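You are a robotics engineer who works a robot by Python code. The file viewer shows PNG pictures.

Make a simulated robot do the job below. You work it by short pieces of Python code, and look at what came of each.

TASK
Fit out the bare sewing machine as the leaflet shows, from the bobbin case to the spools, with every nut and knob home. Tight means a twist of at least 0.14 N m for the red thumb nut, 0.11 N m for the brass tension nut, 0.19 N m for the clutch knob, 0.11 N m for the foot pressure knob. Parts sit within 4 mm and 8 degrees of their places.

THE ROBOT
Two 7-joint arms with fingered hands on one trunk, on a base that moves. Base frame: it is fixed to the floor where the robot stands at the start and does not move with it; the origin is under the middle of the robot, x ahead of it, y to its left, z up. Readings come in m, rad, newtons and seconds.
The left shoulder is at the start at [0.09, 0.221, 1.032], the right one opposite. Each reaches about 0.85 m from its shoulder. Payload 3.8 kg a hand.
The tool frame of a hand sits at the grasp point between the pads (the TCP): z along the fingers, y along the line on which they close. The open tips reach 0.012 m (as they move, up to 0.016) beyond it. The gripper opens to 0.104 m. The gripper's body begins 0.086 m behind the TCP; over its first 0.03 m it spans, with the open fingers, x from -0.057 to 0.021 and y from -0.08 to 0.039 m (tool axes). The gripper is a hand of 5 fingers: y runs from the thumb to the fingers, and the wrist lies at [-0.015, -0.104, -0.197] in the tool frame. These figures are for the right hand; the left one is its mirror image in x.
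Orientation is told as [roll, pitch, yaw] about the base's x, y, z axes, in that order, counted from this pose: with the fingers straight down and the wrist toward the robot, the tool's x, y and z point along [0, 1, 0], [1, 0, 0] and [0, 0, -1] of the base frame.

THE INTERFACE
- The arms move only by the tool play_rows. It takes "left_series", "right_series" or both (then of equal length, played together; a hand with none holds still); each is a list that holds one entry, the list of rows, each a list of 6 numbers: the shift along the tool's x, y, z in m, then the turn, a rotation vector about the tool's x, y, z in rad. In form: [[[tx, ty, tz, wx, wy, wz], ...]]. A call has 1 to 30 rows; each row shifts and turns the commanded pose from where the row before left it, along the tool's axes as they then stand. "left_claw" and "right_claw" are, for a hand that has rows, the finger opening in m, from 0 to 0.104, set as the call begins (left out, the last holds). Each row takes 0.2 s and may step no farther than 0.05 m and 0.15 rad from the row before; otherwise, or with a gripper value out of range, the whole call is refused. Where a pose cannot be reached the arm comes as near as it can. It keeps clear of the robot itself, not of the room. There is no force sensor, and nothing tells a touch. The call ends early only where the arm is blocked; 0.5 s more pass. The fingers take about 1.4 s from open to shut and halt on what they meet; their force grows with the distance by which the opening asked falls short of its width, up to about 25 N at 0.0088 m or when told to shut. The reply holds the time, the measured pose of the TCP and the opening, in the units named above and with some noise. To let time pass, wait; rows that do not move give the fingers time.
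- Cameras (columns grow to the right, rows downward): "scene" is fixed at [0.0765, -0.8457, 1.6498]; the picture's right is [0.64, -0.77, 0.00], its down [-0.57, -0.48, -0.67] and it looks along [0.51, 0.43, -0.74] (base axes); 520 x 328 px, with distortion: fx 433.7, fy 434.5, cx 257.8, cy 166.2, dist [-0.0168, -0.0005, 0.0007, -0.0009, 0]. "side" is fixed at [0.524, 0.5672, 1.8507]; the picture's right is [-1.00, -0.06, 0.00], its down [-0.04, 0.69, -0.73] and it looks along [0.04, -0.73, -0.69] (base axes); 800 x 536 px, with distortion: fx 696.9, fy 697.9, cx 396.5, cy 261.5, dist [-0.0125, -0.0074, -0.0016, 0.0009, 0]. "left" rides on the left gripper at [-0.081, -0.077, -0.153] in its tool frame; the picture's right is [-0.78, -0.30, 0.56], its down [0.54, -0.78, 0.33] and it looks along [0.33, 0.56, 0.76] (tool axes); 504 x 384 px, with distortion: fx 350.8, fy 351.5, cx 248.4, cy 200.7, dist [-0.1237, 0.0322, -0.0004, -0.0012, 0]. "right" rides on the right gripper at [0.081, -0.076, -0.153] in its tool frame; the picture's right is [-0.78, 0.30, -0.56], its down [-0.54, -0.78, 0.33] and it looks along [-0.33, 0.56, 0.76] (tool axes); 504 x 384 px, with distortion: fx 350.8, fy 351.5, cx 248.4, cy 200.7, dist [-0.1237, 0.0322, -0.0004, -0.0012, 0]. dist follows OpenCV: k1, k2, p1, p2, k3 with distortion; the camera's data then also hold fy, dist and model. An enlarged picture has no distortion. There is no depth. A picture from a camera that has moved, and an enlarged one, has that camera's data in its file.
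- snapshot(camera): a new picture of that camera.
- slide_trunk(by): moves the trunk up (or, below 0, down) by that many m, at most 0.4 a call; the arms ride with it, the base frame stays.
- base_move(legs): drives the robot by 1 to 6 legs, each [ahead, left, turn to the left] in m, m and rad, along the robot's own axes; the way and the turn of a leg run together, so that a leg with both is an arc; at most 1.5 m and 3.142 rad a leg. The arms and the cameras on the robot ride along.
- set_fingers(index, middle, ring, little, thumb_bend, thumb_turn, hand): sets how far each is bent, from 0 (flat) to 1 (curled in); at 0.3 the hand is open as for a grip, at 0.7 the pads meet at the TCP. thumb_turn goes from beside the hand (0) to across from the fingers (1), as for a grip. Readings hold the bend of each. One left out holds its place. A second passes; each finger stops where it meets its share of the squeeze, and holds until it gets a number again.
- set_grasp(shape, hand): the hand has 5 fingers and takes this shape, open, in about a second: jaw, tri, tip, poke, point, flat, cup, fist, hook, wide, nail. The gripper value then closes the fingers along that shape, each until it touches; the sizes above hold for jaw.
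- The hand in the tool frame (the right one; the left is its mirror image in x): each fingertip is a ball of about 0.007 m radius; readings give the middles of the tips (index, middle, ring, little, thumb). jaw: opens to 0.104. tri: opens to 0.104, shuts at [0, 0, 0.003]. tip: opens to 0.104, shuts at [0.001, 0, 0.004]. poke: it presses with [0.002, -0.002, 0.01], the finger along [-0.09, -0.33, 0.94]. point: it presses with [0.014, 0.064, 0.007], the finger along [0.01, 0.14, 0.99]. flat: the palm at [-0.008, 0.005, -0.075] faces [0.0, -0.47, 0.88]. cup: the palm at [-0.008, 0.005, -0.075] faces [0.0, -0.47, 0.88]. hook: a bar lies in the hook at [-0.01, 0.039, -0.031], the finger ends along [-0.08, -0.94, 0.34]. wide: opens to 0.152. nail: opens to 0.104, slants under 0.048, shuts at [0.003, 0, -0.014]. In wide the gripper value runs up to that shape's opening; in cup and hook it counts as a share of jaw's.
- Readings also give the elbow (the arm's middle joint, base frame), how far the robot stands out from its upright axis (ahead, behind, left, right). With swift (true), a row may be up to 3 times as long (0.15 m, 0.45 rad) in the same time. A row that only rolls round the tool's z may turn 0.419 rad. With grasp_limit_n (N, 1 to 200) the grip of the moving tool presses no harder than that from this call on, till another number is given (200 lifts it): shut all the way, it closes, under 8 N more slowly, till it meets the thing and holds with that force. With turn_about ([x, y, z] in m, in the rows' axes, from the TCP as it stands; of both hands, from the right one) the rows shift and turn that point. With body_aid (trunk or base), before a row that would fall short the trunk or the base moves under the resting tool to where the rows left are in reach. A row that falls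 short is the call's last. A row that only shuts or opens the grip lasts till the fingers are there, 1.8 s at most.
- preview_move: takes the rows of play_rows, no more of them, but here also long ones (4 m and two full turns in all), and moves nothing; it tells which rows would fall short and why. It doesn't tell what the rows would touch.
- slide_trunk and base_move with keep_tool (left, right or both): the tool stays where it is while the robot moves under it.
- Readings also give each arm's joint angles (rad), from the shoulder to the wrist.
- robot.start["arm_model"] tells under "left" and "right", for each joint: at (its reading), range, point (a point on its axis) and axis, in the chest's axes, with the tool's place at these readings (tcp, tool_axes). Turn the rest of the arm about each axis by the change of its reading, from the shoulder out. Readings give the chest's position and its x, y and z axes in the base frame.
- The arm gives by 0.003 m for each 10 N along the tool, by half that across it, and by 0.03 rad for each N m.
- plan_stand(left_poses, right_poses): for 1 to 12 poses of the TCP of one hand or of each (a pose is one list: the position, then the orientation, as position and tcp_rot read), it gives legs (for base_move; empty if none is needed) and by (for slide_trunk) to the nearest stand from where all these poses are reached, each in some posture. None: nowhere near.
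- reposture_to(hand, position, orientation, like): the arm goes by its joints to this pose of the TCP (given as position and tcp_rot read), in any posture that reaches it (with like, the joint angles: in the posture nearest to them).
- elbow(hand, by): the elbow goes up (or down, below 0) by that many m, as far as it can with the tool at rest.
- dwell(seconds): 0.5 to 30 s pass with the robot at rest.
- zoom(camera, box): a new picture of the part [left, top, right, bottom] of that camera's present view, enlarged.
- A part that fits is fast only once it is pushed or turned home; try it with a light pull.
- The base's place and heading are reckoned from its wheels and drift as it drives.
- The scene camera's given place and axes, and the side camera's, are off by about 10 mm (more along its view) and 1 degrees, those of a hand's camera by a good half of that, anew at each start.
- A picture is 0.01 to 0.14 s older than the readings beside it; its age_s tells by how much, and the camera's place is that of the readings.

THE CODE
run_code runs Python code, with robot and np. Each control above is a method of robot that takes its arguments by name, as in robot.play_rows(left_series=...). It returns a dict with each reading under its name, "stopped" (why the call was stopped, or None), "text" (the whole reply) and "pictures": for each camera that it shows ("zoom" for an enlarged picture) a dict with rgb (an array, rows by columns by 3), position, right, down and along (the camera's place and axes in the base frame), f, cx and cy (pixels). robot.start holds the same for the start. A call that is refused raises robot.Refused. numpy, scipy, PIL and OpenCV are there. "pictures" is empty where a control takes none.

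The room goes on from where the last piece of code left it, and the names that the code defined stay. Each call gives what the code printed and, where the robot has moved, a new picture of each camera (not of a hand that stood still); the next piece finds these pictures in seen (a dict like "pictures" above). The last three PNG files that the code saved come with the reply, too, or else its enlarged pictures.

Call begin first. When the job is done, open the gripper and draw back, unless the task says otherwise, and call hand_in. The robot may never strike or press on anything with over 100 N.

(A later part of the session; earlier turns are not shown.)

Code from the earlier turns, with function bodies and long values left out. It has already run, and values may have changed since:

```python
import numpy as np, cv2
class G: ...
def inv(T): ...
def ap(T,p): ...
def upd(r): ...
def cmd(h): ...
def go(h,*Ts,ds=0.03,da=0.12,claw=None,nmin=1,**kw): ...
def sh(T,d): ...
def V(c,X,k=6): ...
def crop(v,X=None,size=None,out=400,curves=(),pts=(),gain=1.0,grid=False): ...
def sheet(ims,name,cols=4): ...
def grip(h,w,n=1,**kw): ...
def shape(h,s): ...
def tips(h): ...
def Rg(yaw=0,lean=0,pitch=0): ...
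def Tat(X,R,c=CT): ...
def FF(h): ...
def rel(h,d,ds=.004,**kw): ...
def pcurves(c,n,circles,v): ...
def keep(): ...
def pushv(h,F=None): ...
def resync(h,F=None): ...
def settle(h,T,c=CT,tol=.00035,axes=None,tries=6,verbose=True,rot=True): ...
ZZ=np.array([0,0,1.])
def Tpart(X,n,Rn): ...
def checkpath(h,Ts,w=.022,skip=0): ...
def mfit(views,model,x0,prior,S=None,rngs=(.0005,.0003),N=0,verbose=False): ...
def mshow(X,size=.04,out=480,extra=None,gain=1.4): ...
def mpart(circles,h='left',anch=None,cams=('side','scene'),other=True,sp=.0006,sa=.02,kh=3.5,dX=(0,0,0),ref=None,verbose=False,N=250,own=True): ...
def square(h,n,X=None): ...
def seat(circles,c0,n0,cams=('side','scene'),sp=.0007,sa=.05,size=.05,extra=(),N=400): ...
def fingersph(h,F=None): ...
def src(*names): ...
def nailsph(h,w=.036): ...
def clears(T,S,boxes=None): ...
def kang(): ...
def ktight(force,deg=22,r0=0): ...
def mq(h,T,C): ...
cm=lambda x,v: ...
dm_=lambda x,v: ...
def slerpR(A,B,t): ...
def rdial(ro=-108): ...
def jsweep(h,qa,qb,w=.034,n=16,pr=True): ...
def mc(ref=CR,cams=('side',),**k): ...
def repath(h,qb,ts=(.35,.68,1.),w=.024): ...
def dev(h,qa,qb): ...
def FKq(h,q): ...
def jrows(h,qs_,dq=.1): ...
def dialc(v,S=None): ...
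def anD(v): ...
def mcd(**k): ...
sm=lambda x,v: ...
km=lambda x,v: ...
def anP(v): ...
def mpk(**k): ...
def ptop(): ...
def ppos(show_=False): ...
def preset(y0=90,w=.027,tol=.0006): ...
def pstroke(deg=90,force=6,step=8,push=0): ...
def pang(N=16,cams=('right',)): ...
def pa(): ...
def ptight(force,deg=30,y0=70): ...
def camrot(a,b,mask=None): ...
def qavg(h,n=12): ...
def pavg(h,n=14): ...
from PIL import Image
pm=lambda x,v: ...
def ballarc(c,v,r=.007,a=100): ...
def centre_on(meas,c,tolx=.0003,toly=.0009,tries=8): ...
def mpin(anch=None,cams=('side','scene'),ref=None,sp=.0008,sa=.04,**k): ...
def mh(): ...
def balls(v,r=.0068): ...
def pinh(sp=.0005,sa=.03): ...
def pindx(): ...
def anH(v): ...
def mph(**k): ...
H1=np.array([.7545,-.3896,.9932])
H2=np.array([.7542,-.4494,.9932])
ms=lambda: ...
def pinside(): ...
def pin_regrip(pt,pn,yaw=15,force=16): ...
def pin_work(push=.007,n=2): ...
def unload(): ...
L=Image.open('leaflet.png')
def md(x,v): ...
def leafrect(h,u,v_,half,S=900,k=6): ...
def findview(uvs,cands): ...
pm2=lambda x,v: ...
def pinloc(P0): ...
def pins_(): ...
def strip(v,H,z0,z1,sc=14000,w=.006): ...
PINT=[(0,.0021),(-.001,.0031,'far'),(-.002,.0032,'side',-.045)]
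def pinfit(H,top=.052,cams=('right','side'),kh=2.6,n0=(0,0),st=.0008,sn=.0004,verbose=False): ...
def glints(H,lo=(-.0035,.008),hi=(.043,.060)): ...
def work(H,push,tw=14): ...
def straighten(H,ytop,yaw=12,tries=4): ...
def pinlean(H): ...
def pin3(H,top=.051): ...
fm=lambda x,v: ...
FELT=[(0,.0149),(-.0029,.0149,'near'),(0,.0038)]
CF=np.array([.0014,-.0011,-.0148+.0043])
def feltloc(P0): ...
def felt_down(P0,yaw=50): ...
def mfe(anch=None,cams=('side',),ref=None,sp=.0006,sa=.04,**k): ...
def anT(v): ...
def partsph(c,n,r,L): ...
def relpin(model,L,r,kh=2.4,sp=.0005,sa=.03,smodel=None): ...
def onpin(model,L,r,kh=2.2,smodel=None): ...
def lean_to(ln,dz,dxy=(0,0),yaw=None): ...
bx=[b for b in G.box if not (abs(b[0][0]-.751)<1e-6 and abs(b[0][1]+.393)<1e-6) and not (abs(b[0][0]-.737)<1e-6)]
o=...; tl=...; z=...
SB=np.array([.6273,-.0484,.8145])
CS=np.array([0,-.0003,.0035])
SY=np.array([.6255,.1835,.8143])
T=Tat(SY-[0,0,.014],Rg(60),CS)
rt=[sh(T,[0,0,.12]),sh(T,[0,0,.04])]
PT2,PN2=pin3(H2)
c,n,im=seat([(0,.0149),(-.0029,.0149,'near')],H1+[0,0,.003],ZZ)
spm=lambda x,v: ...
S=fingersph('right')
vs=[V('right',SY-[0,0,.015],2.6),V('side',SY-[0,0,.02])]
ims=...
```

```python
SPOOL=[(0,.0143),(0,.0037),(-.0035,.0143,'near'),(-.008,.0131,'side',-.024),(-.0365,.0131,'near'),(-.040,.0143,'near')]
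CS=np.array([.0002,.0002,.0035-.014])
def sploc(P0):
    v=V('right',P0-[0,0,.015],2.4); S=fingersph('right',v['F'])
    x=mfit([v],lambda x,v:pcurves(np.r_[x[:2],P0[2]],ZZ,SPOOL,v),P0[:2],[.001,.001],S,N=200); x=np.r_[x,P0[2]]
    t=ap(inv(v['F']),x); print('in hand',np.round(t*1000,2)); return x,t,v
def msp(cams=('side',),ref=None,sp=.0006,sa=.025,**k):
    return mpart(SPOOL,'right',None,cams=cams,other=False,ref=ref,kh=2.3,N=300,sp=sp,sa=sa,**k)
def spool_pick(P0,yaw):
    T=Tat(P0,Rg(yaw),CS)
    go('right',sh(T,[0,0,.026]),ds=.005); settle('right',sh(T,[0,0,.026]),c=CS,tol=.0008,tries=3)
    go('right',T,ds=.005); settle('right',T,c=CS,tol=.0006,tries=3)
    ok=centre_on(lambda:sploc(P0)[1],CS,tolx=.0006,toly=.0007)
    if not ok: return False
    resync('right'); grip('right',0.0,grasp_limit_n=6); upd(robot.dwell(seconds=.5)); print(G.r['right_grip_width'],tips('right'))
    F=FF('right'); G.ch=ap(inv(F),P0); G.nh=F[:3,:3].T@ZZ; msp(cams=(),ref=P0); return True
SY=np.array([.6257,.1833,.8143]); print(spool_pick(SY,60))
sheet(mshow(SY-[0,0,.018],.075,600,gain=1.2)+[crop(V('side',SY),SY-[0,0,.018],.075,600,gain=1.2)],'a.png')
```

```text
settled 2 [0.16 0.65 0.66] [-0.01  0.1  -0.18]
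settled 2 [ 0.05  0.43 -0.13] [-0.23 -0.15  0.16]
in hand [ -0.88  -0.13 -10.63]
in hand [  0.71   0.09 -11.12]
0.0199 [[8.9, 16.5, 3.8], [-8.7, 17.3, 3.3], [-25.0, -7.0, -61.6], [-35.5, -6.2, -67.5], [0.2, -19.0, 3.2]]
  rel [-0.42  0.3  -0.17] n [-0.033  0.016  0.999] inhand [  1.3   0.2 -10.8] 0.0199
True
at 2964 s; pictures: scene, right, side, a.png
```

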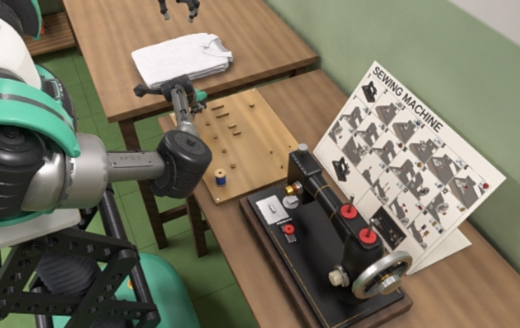

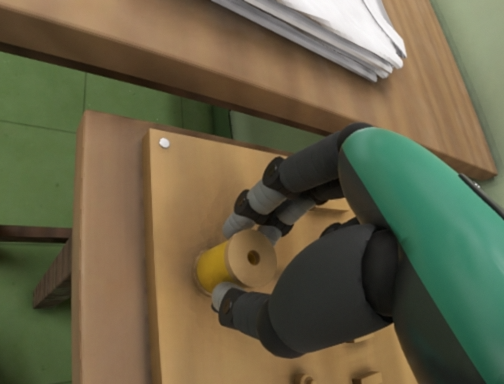

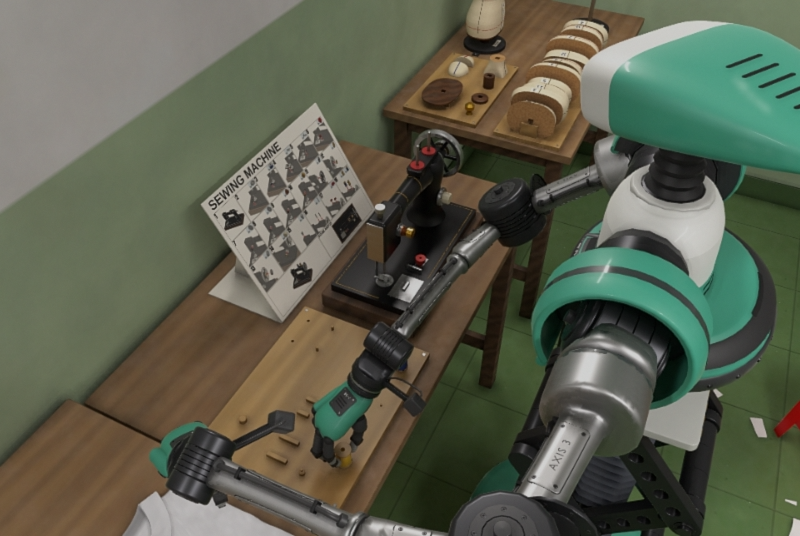

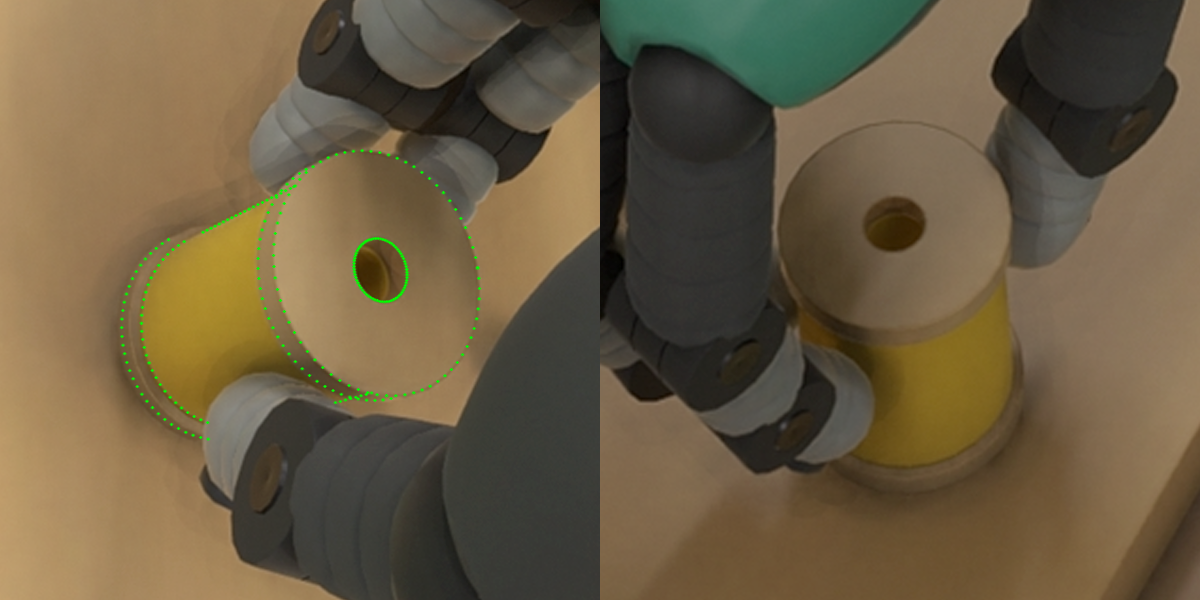

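```python
rel('right',[0,0,.005],ds=.002); upd(robot.dwell(seconds=1.5)); msp(cams=(),ref=SY,sa=.04); ch0=G.ch.copy(); nh0=G.nh.copy()
upd(robot.dwell(seconds=3)); msp(cams=(),ref=SY,sa=.04); print(np.round(G.nh,3),tips('right')); ims=mshow(SY-[0,0,.012],.08,600,gain=1.2)
G.H=H2; G.PT=PT2; G.PN=PN2
if np.linalg.norm(G.ch-ch0)<.0015 and np.linalg.norm(G.nh-nh0)<.06:
    rel('right',[0,0,.012],ds=.003)
    Tq=Tpart(PT2+[0,0,.040+.016],ZZ,Rg(22))
    rt=[sh(cmd('right'),[0.01,0,.08]),Tat([.67,0,1.06],Rg(50),CS),Tat([.68,-.25,1.125],Rg(30),CS),Tat([.72,-.449,1.125],Rg(22),CS),sh(Tq,[0,0,.015]),Tq]
    checkpath('right',rt,.022); go('right',*rt,ds=.025)
    o=relpin(SPOOL,.040,.0143,kh=1.9,sp=.0007,sa=.04); ims+=G.ims; X=G.PT+[0,0,.01]; ims.append(crop(V('scene',X),X,.1,640,gain=1.3))
sheet(ims,'a.png',3)
```

```text
rel [-1.87 -0.1   5.96] n [-0.013  0.023  1.   ] inhand [  2.1  -0.5 -11.8] 0.0198
  rel [-1.78 -0.13  5.89] n [-0.013  0.023  1.   ] inhand [  2.1  -0.5 -11.7] 0.0198
[ 0.019  0.011 -1.   ] [[8.9, 16.5, 3.8], [-8.1, 16.1, 3.9], [-25.9, -4.1, -65.4], [-36.6, -6.1, -71.8], [1.2, -18.9, 3.2]]
marg 0.31 clear (0.0331, [0, -18, 4]) arm 0.174 hh 0.159 [ 1.19  1.38 -0.99  1.68  1.6  -1.09 -0.11]
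  mouth-top [-0.22  0.98 16.41] lat [-0.04  0.28] raw [-0.   0.9 16. ] pin moved -0.0 [-0.  -1.3] n [-0.004 -0.024  1.   ] ch [  1.4  -1.  -11.8] 78
at 2979 s; pictures: scene, right, side, a.png
```

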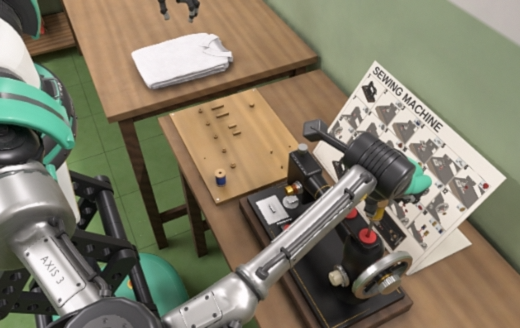

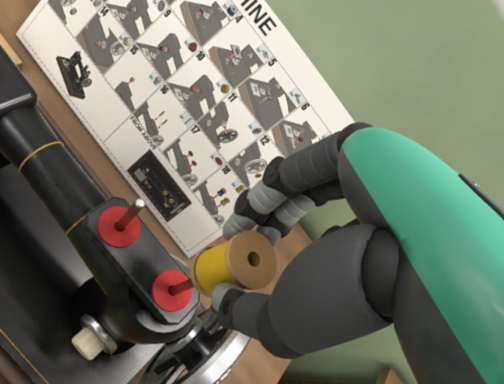

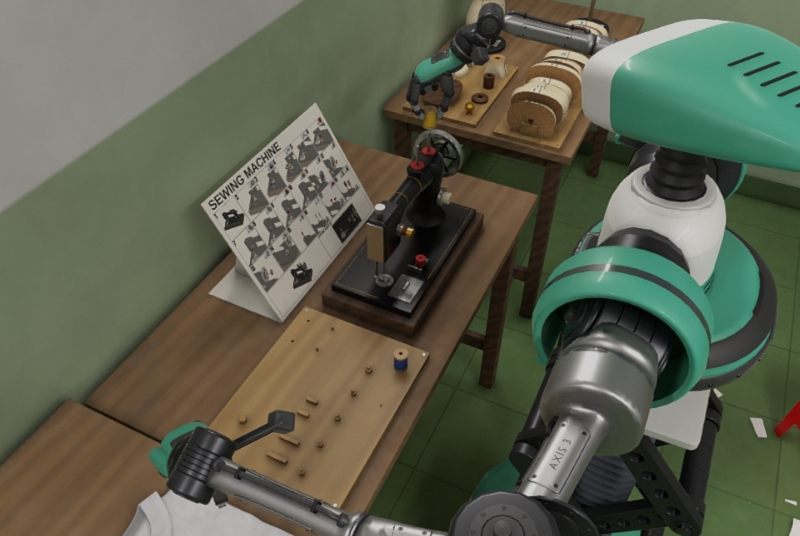

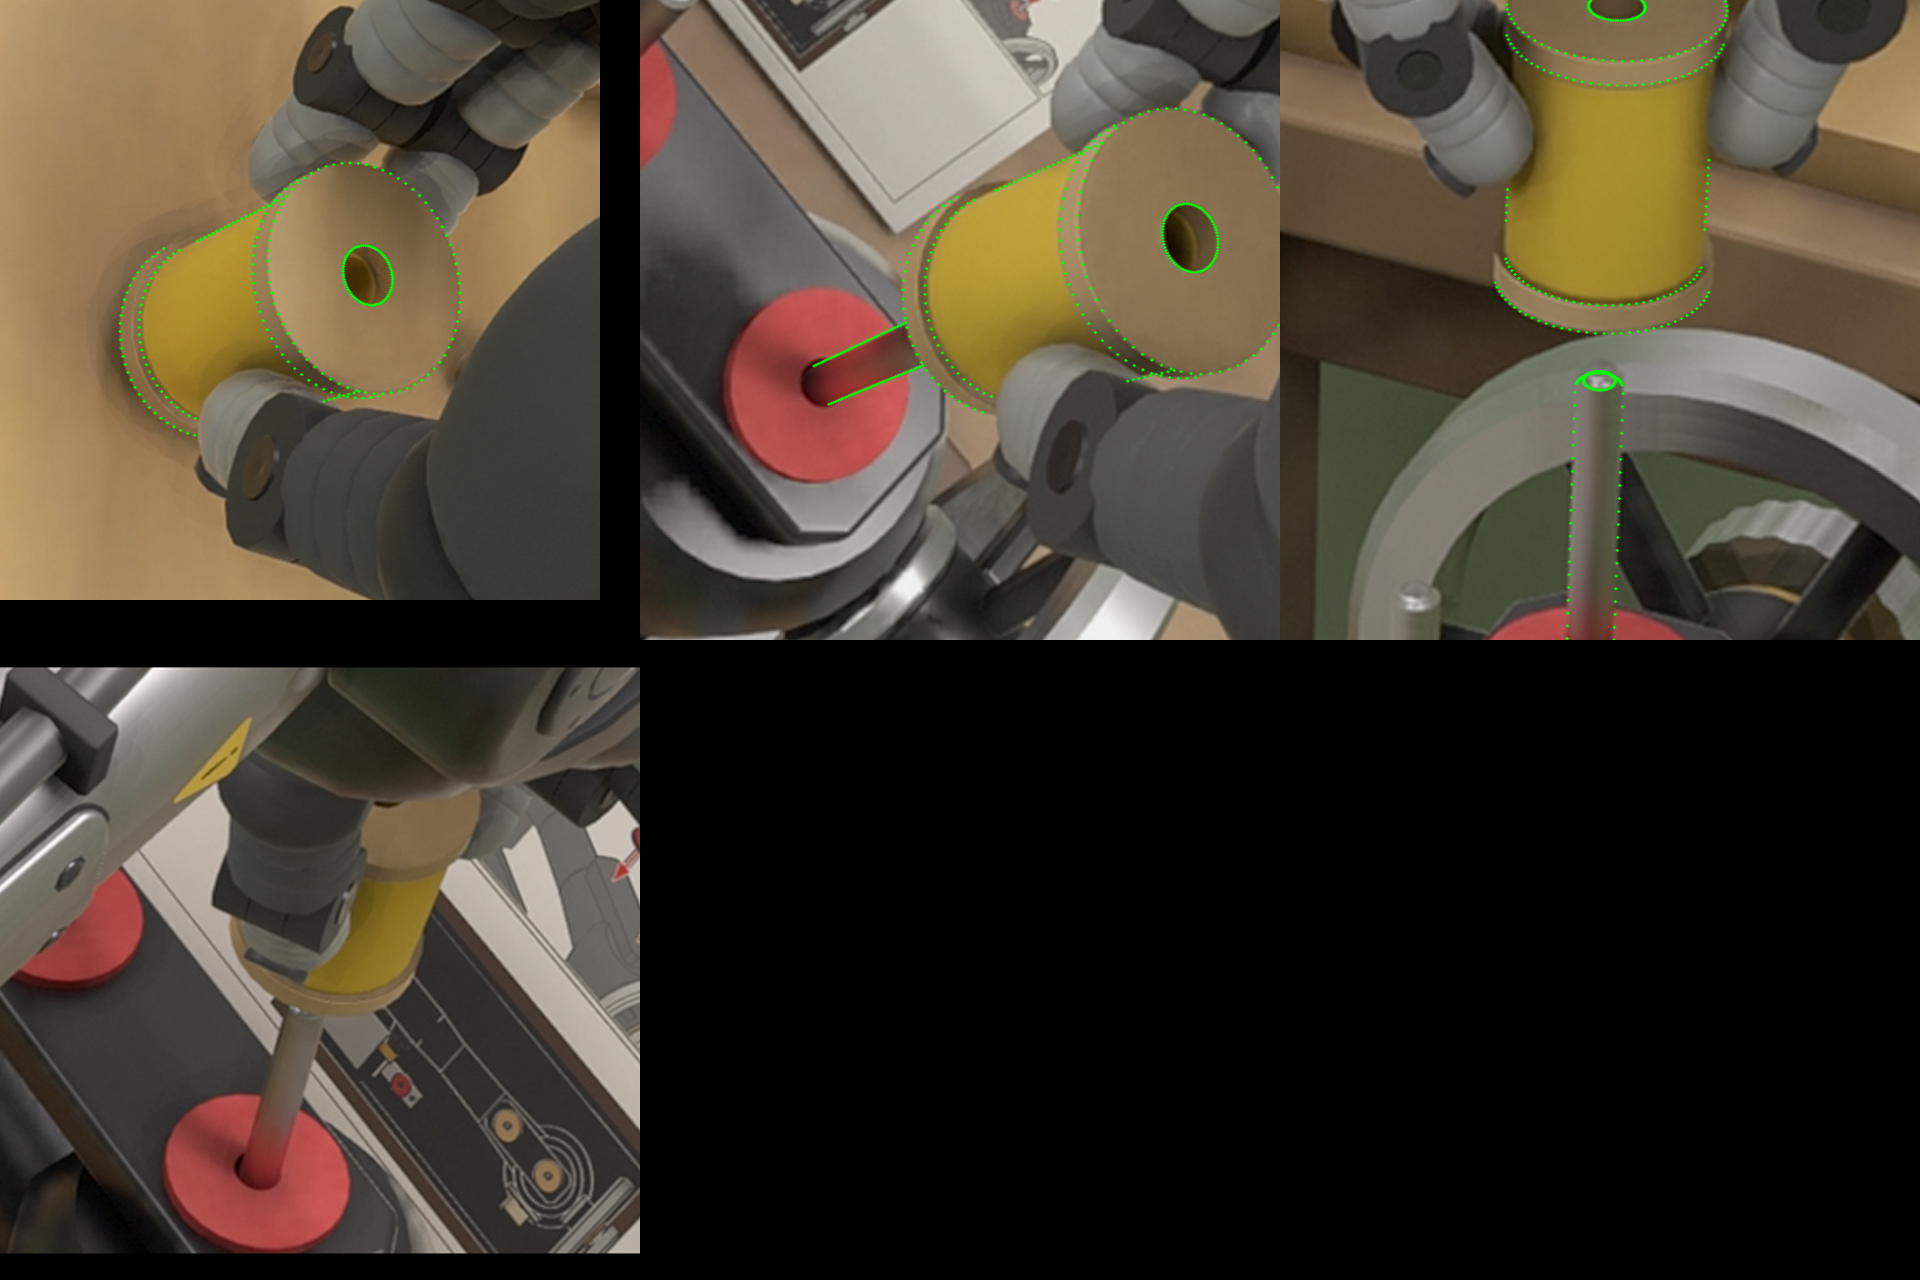

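```python
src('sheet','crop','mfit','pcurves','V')
print(SPOOL, PINT)
o=relpin(SPOOL,.040,.0143,kh=1.9,sp=.0007,sa=.04)
w=V('scene',G.PT+ZZ*.02)
ims=G.ims+[crop(w,G.PT+ZZ*.015,.1,640,[np.repeat(np.vstack(pcurves(G.c,G.n,SPOOL,w)),2,0)],gain=1.3)]
sheet(ims)
```

```text
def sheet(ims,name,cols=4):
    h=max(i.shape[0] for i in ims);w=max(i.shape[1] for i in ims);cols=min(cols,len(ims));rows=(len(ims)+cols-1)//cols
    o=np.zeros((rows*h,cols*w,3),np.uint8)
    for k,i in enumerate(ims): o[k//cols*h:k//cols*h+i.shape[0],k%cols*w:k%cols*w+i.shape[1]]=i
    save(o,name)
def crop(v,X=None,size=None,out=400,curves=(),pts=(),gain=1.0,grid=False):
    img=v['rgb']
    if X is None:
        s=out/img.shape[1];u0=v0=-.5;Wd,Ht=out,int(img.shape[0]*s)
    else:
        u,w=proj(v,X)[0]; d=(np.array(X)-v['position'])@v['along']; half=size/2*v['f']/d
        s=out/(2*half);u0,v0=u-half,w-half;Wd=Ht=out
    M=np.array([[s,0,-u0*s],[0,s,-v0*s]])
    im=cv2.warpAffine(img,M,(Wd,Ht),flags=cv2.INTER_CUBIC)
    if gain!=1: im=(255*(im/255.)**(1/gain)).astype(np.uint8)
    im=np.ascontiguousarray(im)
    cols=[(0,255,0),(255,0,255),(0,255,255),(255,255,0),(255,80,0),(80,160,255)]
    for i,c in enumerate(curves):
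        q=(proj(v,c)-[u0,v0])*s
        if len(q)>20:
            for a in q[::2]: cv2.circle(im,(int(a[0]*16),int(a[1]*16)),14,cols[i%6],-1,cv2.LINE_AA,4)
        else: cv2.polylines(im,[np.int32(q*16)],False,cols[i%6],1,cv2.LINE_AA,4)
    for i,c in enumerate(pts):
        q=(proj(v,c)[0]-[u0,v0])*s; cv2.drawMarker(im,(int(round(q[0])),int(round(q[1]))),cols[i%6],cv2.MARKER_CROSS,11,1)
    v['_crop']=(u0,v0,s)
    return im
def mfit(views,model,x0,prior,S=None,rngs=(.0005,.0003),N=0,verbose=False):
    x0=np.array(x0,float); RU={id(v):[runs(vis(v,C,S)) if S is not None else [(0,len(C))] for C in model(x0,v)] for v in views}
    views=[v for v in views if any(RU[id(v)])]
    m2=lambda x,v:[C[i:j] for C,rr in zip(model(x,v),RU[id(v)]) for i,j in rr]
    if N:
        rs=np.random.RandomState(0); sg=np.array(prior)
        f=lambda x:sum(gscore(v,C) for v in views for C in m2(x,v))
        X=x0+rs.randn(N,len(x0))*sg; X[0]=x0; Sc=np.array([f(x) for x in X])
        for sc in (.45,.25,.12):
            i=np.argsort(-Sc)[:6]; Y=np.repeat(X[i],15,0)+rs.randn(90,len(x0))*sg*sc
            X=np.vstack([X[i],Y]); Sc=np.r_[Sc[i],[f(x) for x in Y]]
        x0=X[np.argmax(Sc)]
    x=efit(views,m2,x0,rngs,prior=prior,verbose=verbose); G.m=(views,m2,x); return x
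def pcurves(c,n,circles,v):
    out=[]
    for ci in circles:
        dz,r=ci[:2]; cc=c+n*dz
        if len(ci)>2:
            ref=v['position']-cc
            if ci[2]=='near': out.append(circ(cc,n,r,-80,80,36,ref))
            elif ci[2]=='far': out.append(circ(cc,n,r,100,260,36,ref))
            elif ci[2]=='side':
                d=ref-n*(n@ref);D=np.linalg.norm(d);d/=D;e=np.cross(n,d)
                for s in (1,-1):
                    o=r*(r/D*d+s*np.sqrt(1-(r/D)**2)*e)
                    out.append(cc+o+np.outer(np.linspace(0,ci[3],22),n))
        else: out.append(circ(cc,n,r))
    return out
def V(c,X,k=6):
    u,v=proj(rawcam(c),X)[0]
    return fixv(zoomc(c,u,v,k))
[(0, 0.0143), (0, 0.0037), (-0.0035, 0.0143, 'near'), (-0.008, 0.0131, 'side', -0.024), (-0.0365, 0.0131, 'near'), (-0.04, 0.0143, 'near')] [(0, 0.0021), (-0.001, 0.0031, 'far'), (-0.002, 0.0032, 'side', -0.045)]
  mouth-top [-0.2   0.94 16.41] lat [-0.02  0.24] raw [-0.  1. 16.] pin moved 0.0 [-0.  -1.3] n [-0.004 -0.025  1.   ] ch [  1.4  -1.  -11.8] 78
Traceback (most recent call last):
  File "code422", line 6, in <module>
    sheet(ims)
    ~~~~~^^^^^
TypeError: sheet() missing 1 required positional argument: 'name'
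at 2979 s; pictures: 7451_zoom.png, 7452_zoom.png, 7453_zoom.png
```

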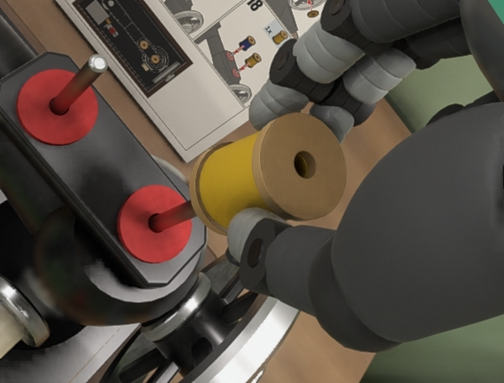

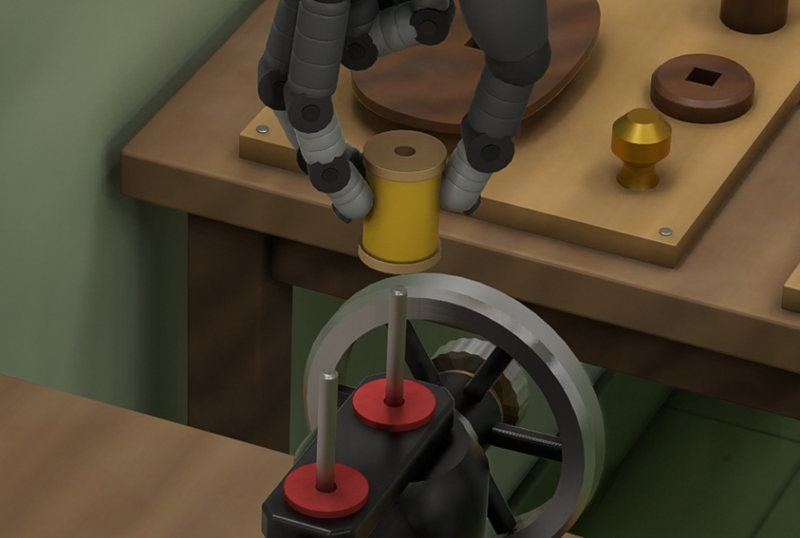

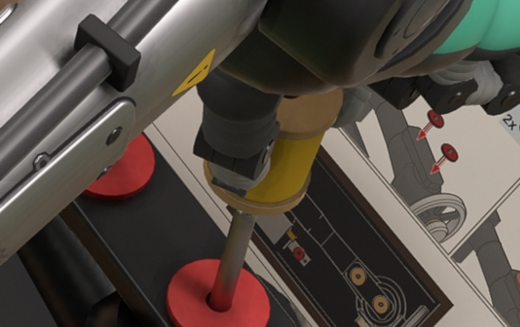

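```python
sheet(ims,'a',3) if True else None
from PIL import Image
L=Image.open('/workdir/runs/start0/leaflet.png'); print(L.size)
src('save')
```

```text
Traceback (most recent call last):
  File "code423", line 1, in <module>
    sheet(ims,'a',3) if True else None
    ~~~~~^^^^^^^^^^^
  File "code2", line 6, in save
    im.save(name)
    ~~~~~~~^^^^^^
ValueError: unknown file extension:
at 2979 s; pictures: none, as the robot has not moved
```

View /workdir/runs/start0/leaflet.png

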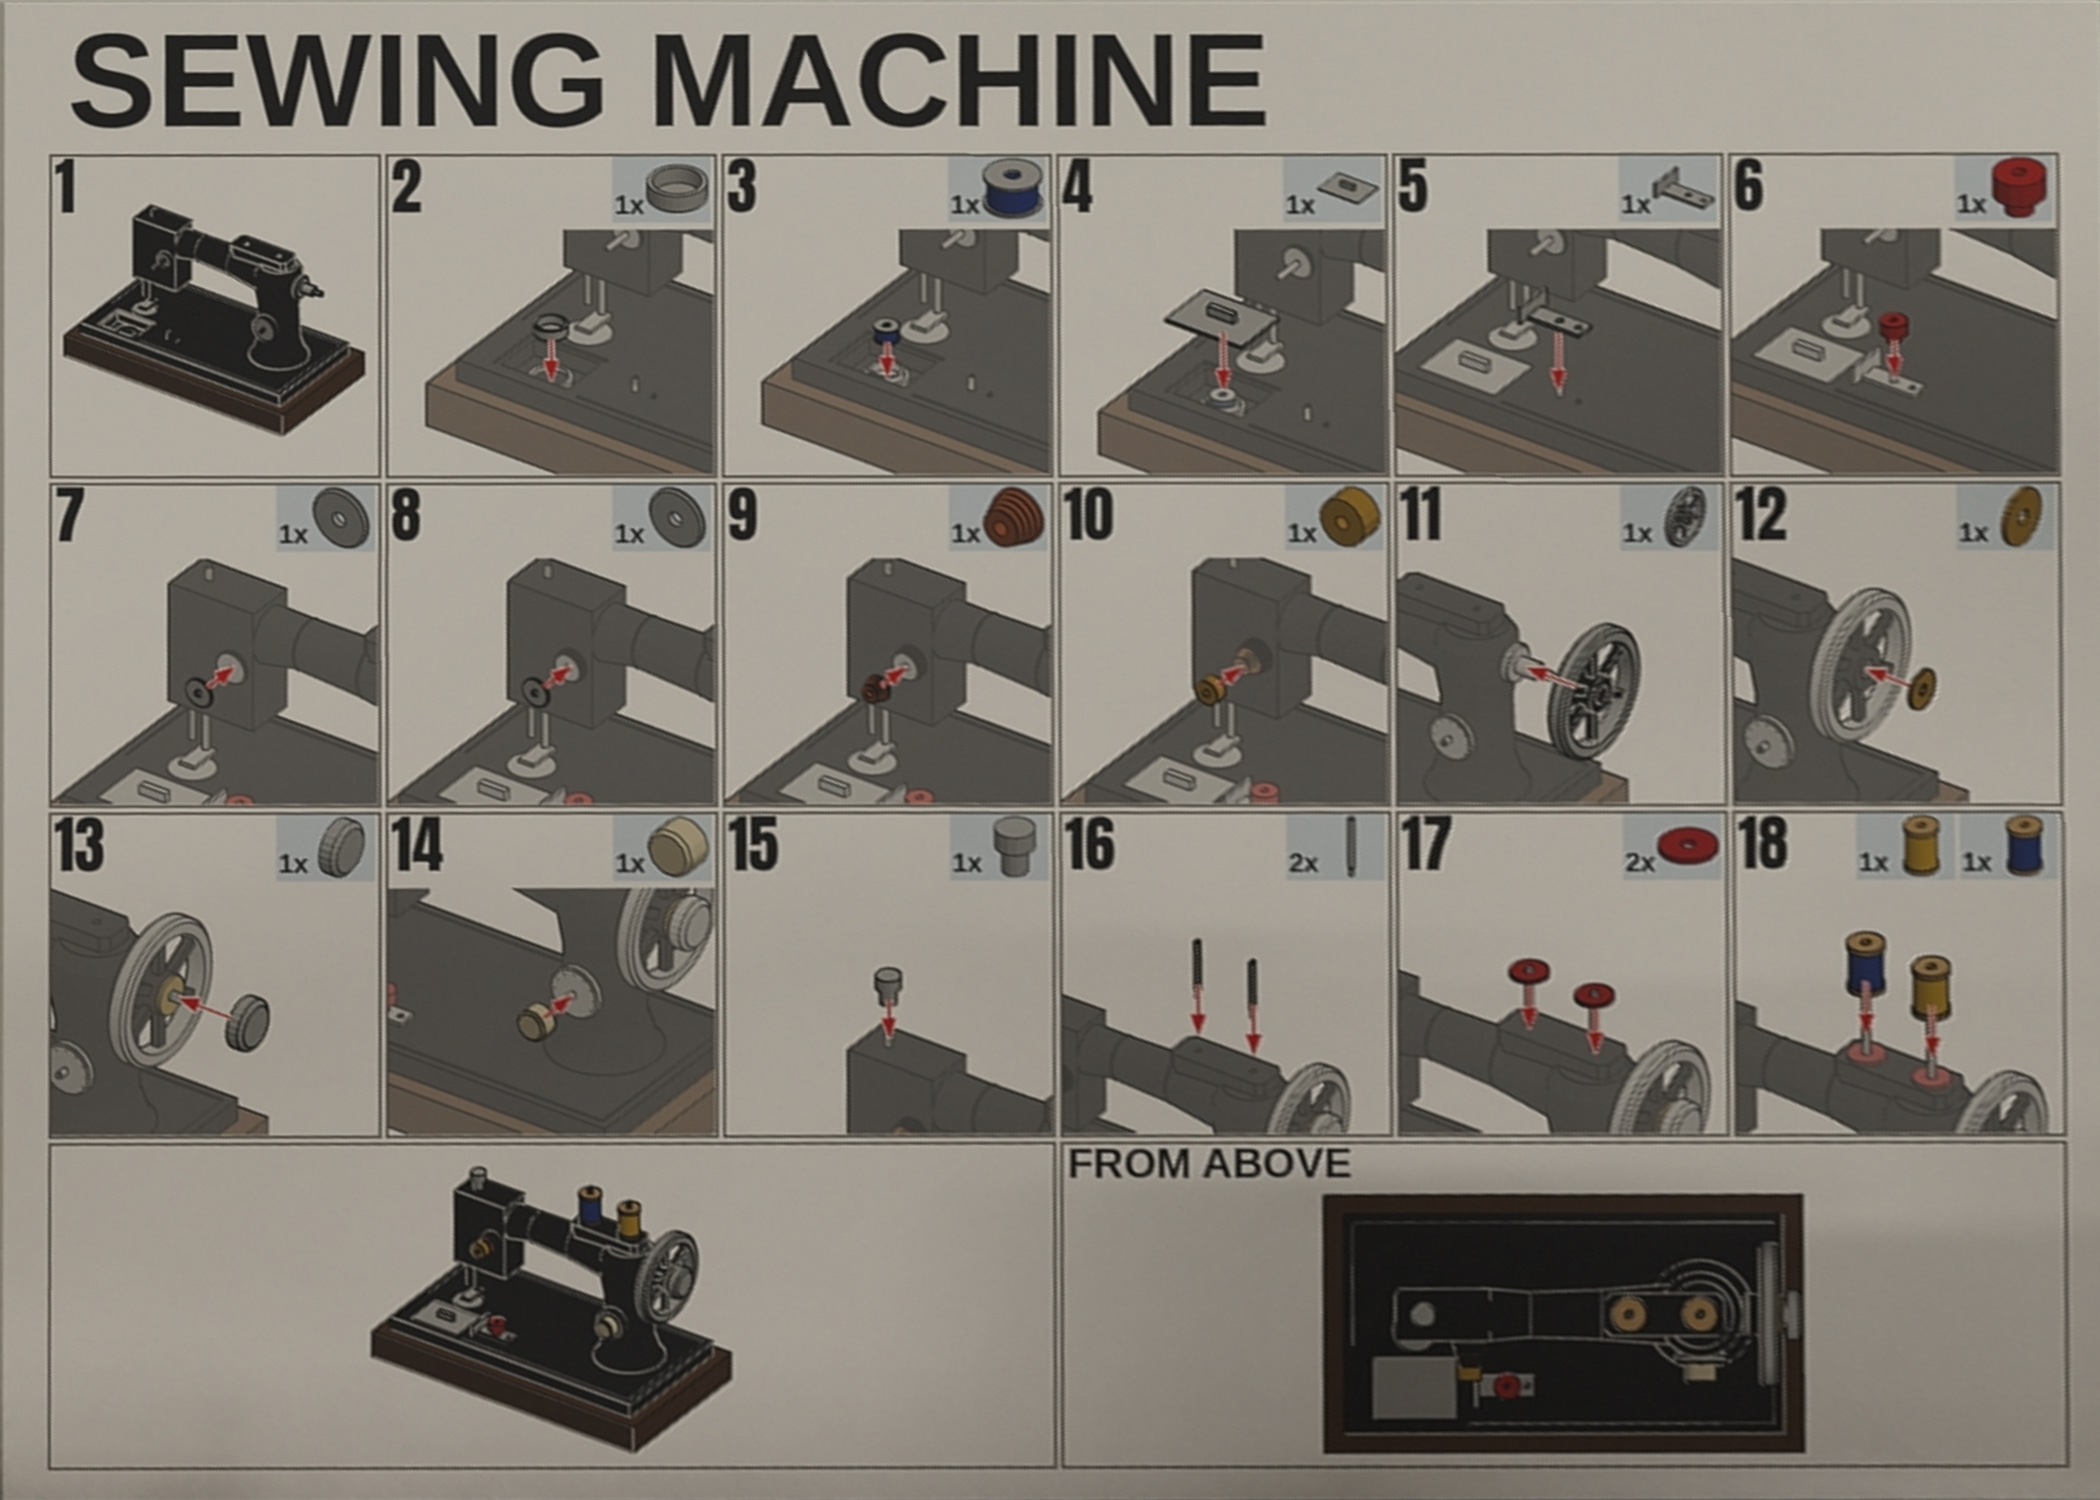

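```python
n=np.array([-.007,.025,1.]); n/=np.linalg.norm(n)
mouth=G.c-G.n*.04
tgt_m=G.PT+G.PN*.007
print(np.round(G.PT,4),np.round(G.PN,3),np.round(mouth,4))
square('right',n,tgt_m+n*.04)
o=relpin(SPOOL,.040,.0143,kh=1.9,sp=.0007,sa=.04)
w=V('scene',G.PT+ZZ*.02)
ims=G.ims+[crop(w,G.PT+ZZ*.015,.1,640,[np.repeat(np.vstack(pcurves(G.c,G.n,SPOOL,w)),2,0),np.repeat(np.vstack(pcurves(G.PT,G.PN,PINT,w)),2,0)],gain=1.3)]
sheet(ims,'a.png',3); print(pushv('right'))
```

```text
[ 0.7536 -0.4472  1.0444] [-0.011  0.043  0.999] [ 0.7536 -0.4463  1.0604]
  mouth-top [-0.43  0.55  5.85] lat [-0.37  0.3 ] raw [0.3 0.4 6.7] pin moved 0.2 [0.1 0. ] n [-0.006  0.02   1.   ] ch [  1.7  -1.  -11.6] 62
[-0.0009  0.0003 -0.001 ]
at 2980 s; pictures: scene, right, side, a.png
```

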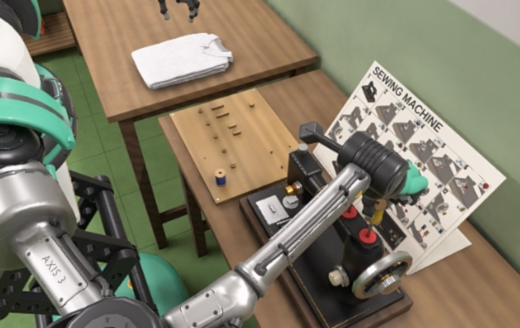

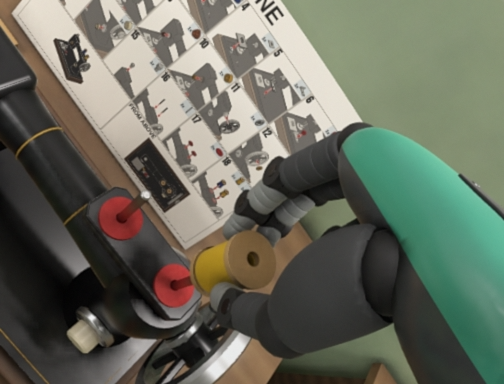

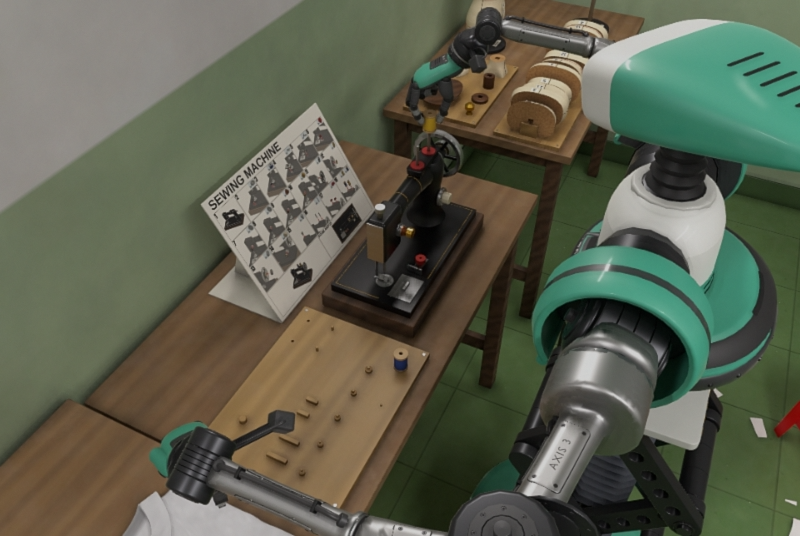

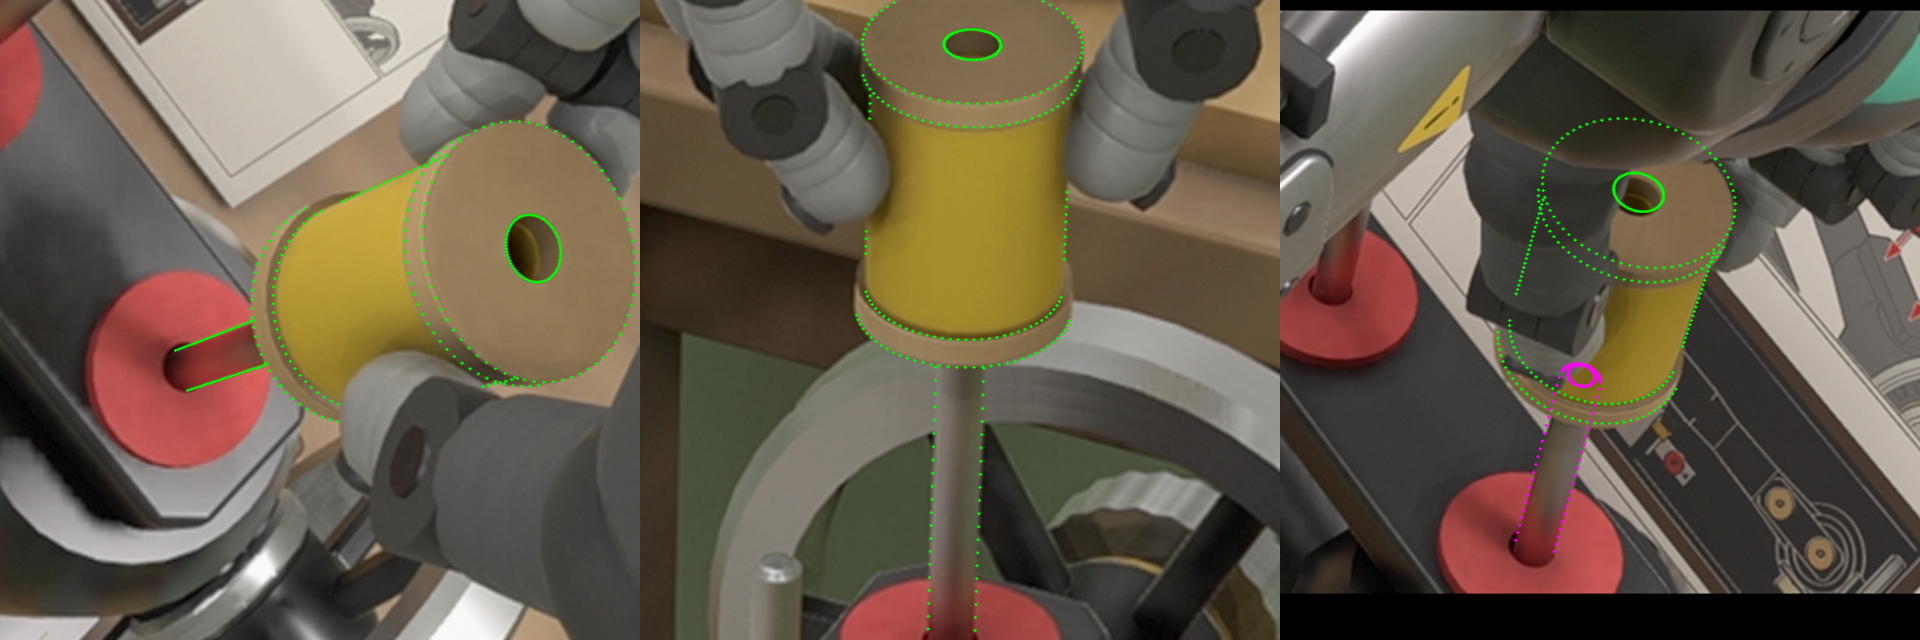

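```python
def spv():
    w=V('scene',G.PT+ZZ*.005)
    return G.ims+[crop(w,G.PT+ZZ*.0,.1,640,[np.repeat(np.vstack(pcurves(G.c,G.n,SPOOL,w)),2,0),np.repeat(np.vstack(pcurves(G.PT,G.PN,PINT,w)),2,0)],gain=1.3)]
rel('right',-G.PN*.0045+np.array([.0002,-.0002,0]),ds=.0025)
o=relpin(SPOOL,.040,.0143,kh=1.9,sp=.0007,sa=.04); print(pushv('right'))
if np.linalg.norm(G.lat[:2])<.0009:
    rel('right',-G.PN*.004-np.r_[G.lat[:2],0]*.5,ds=.002)
    o=relpin(SPOOL,.040,.0143,kh=1.9,sp=.0007,sa=.04); print(pushv('right'))
sheet(spv(),'a.png',3)
```

```text
mouth-top [-0.04  0.47  1.89] lat [-0.02  0.39] raw [0.4 0.1 2.4] pin moved -0.1 [-0.  0.] n [-0.006  0.02   1.   ] ch [  1.7  -1.  -11.6] 53
[-0.0003 -0.0003 -0.0015]
  mouth-top [-0.02 -0.7  -1.98] lat [-0.04 -0.62] raw [ 1.  -0.8 -1.1] pin moved 0.4 [-0.  0.] n [-0.007  0.02   1.   ] ch [  1.7  -1.  -11.6] 49
[-0.0011 -0.0001 -0.0021]
at 2982 s; pictures: scene, right, side, a.png
```

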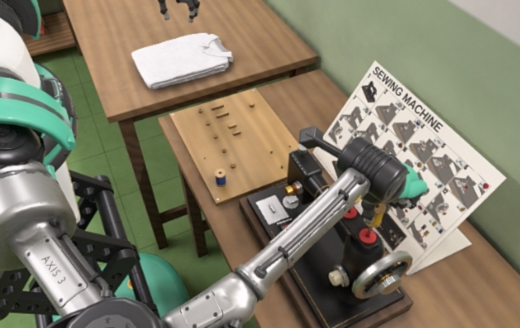

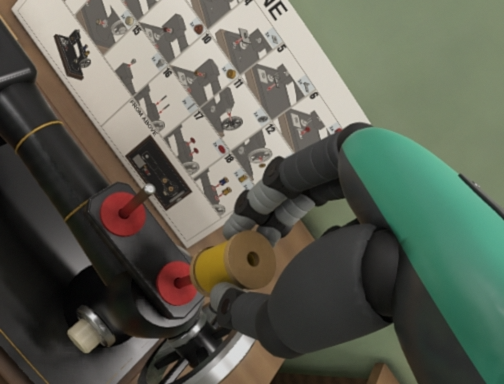

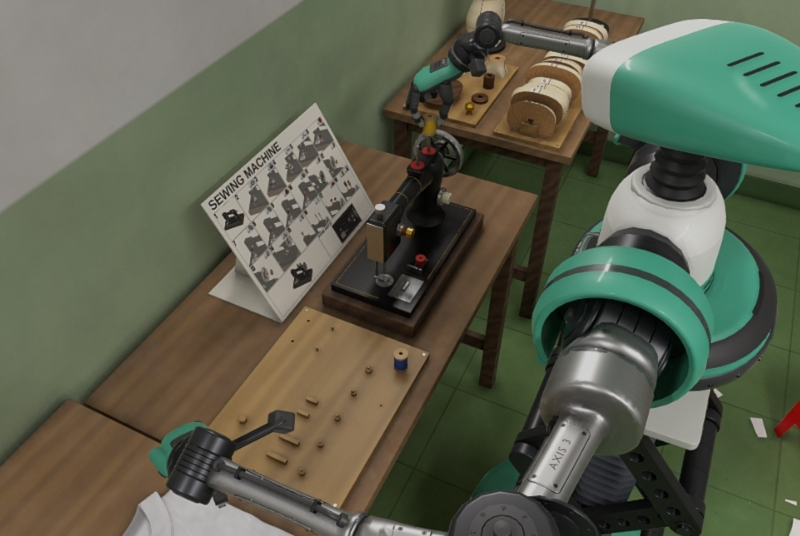

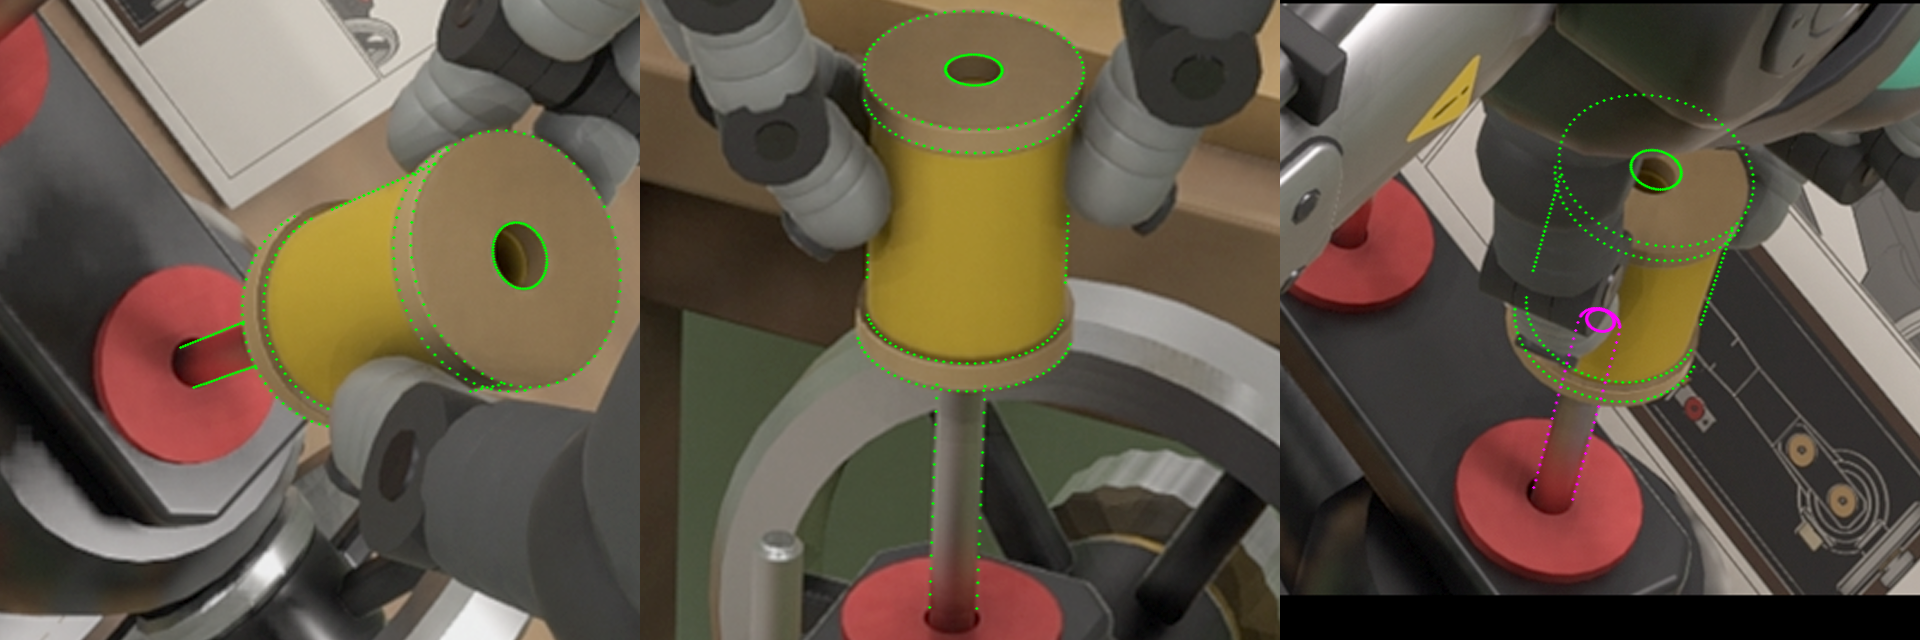

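```python
rel('right',-G.PN*.003+np.array([0,.0003,0]),ds=.0015)
o=relpin(SPOOL,.040,.0143,kh=1.9,sp=.0007,sa=.04); print(pushv('right'),pushv('right'))
sheet(spv(),'a.png',3)
```

```text
mouth-top [ 0.06 -0.75 -4.21] lat [ 0.01 -0.57] raw [ 1.4 -1.7 -3.9] pin moved -0.3 [-0.2 -0. ] n [-0.028  0.038  0.999] ch [  1.7  -1.  -11.7] 45
[-0.0007  0.0005 -0.0018] [-0.0007  0.0005 -0.0018]
at 2983 s; pictures: scene, right, side, a.png
```

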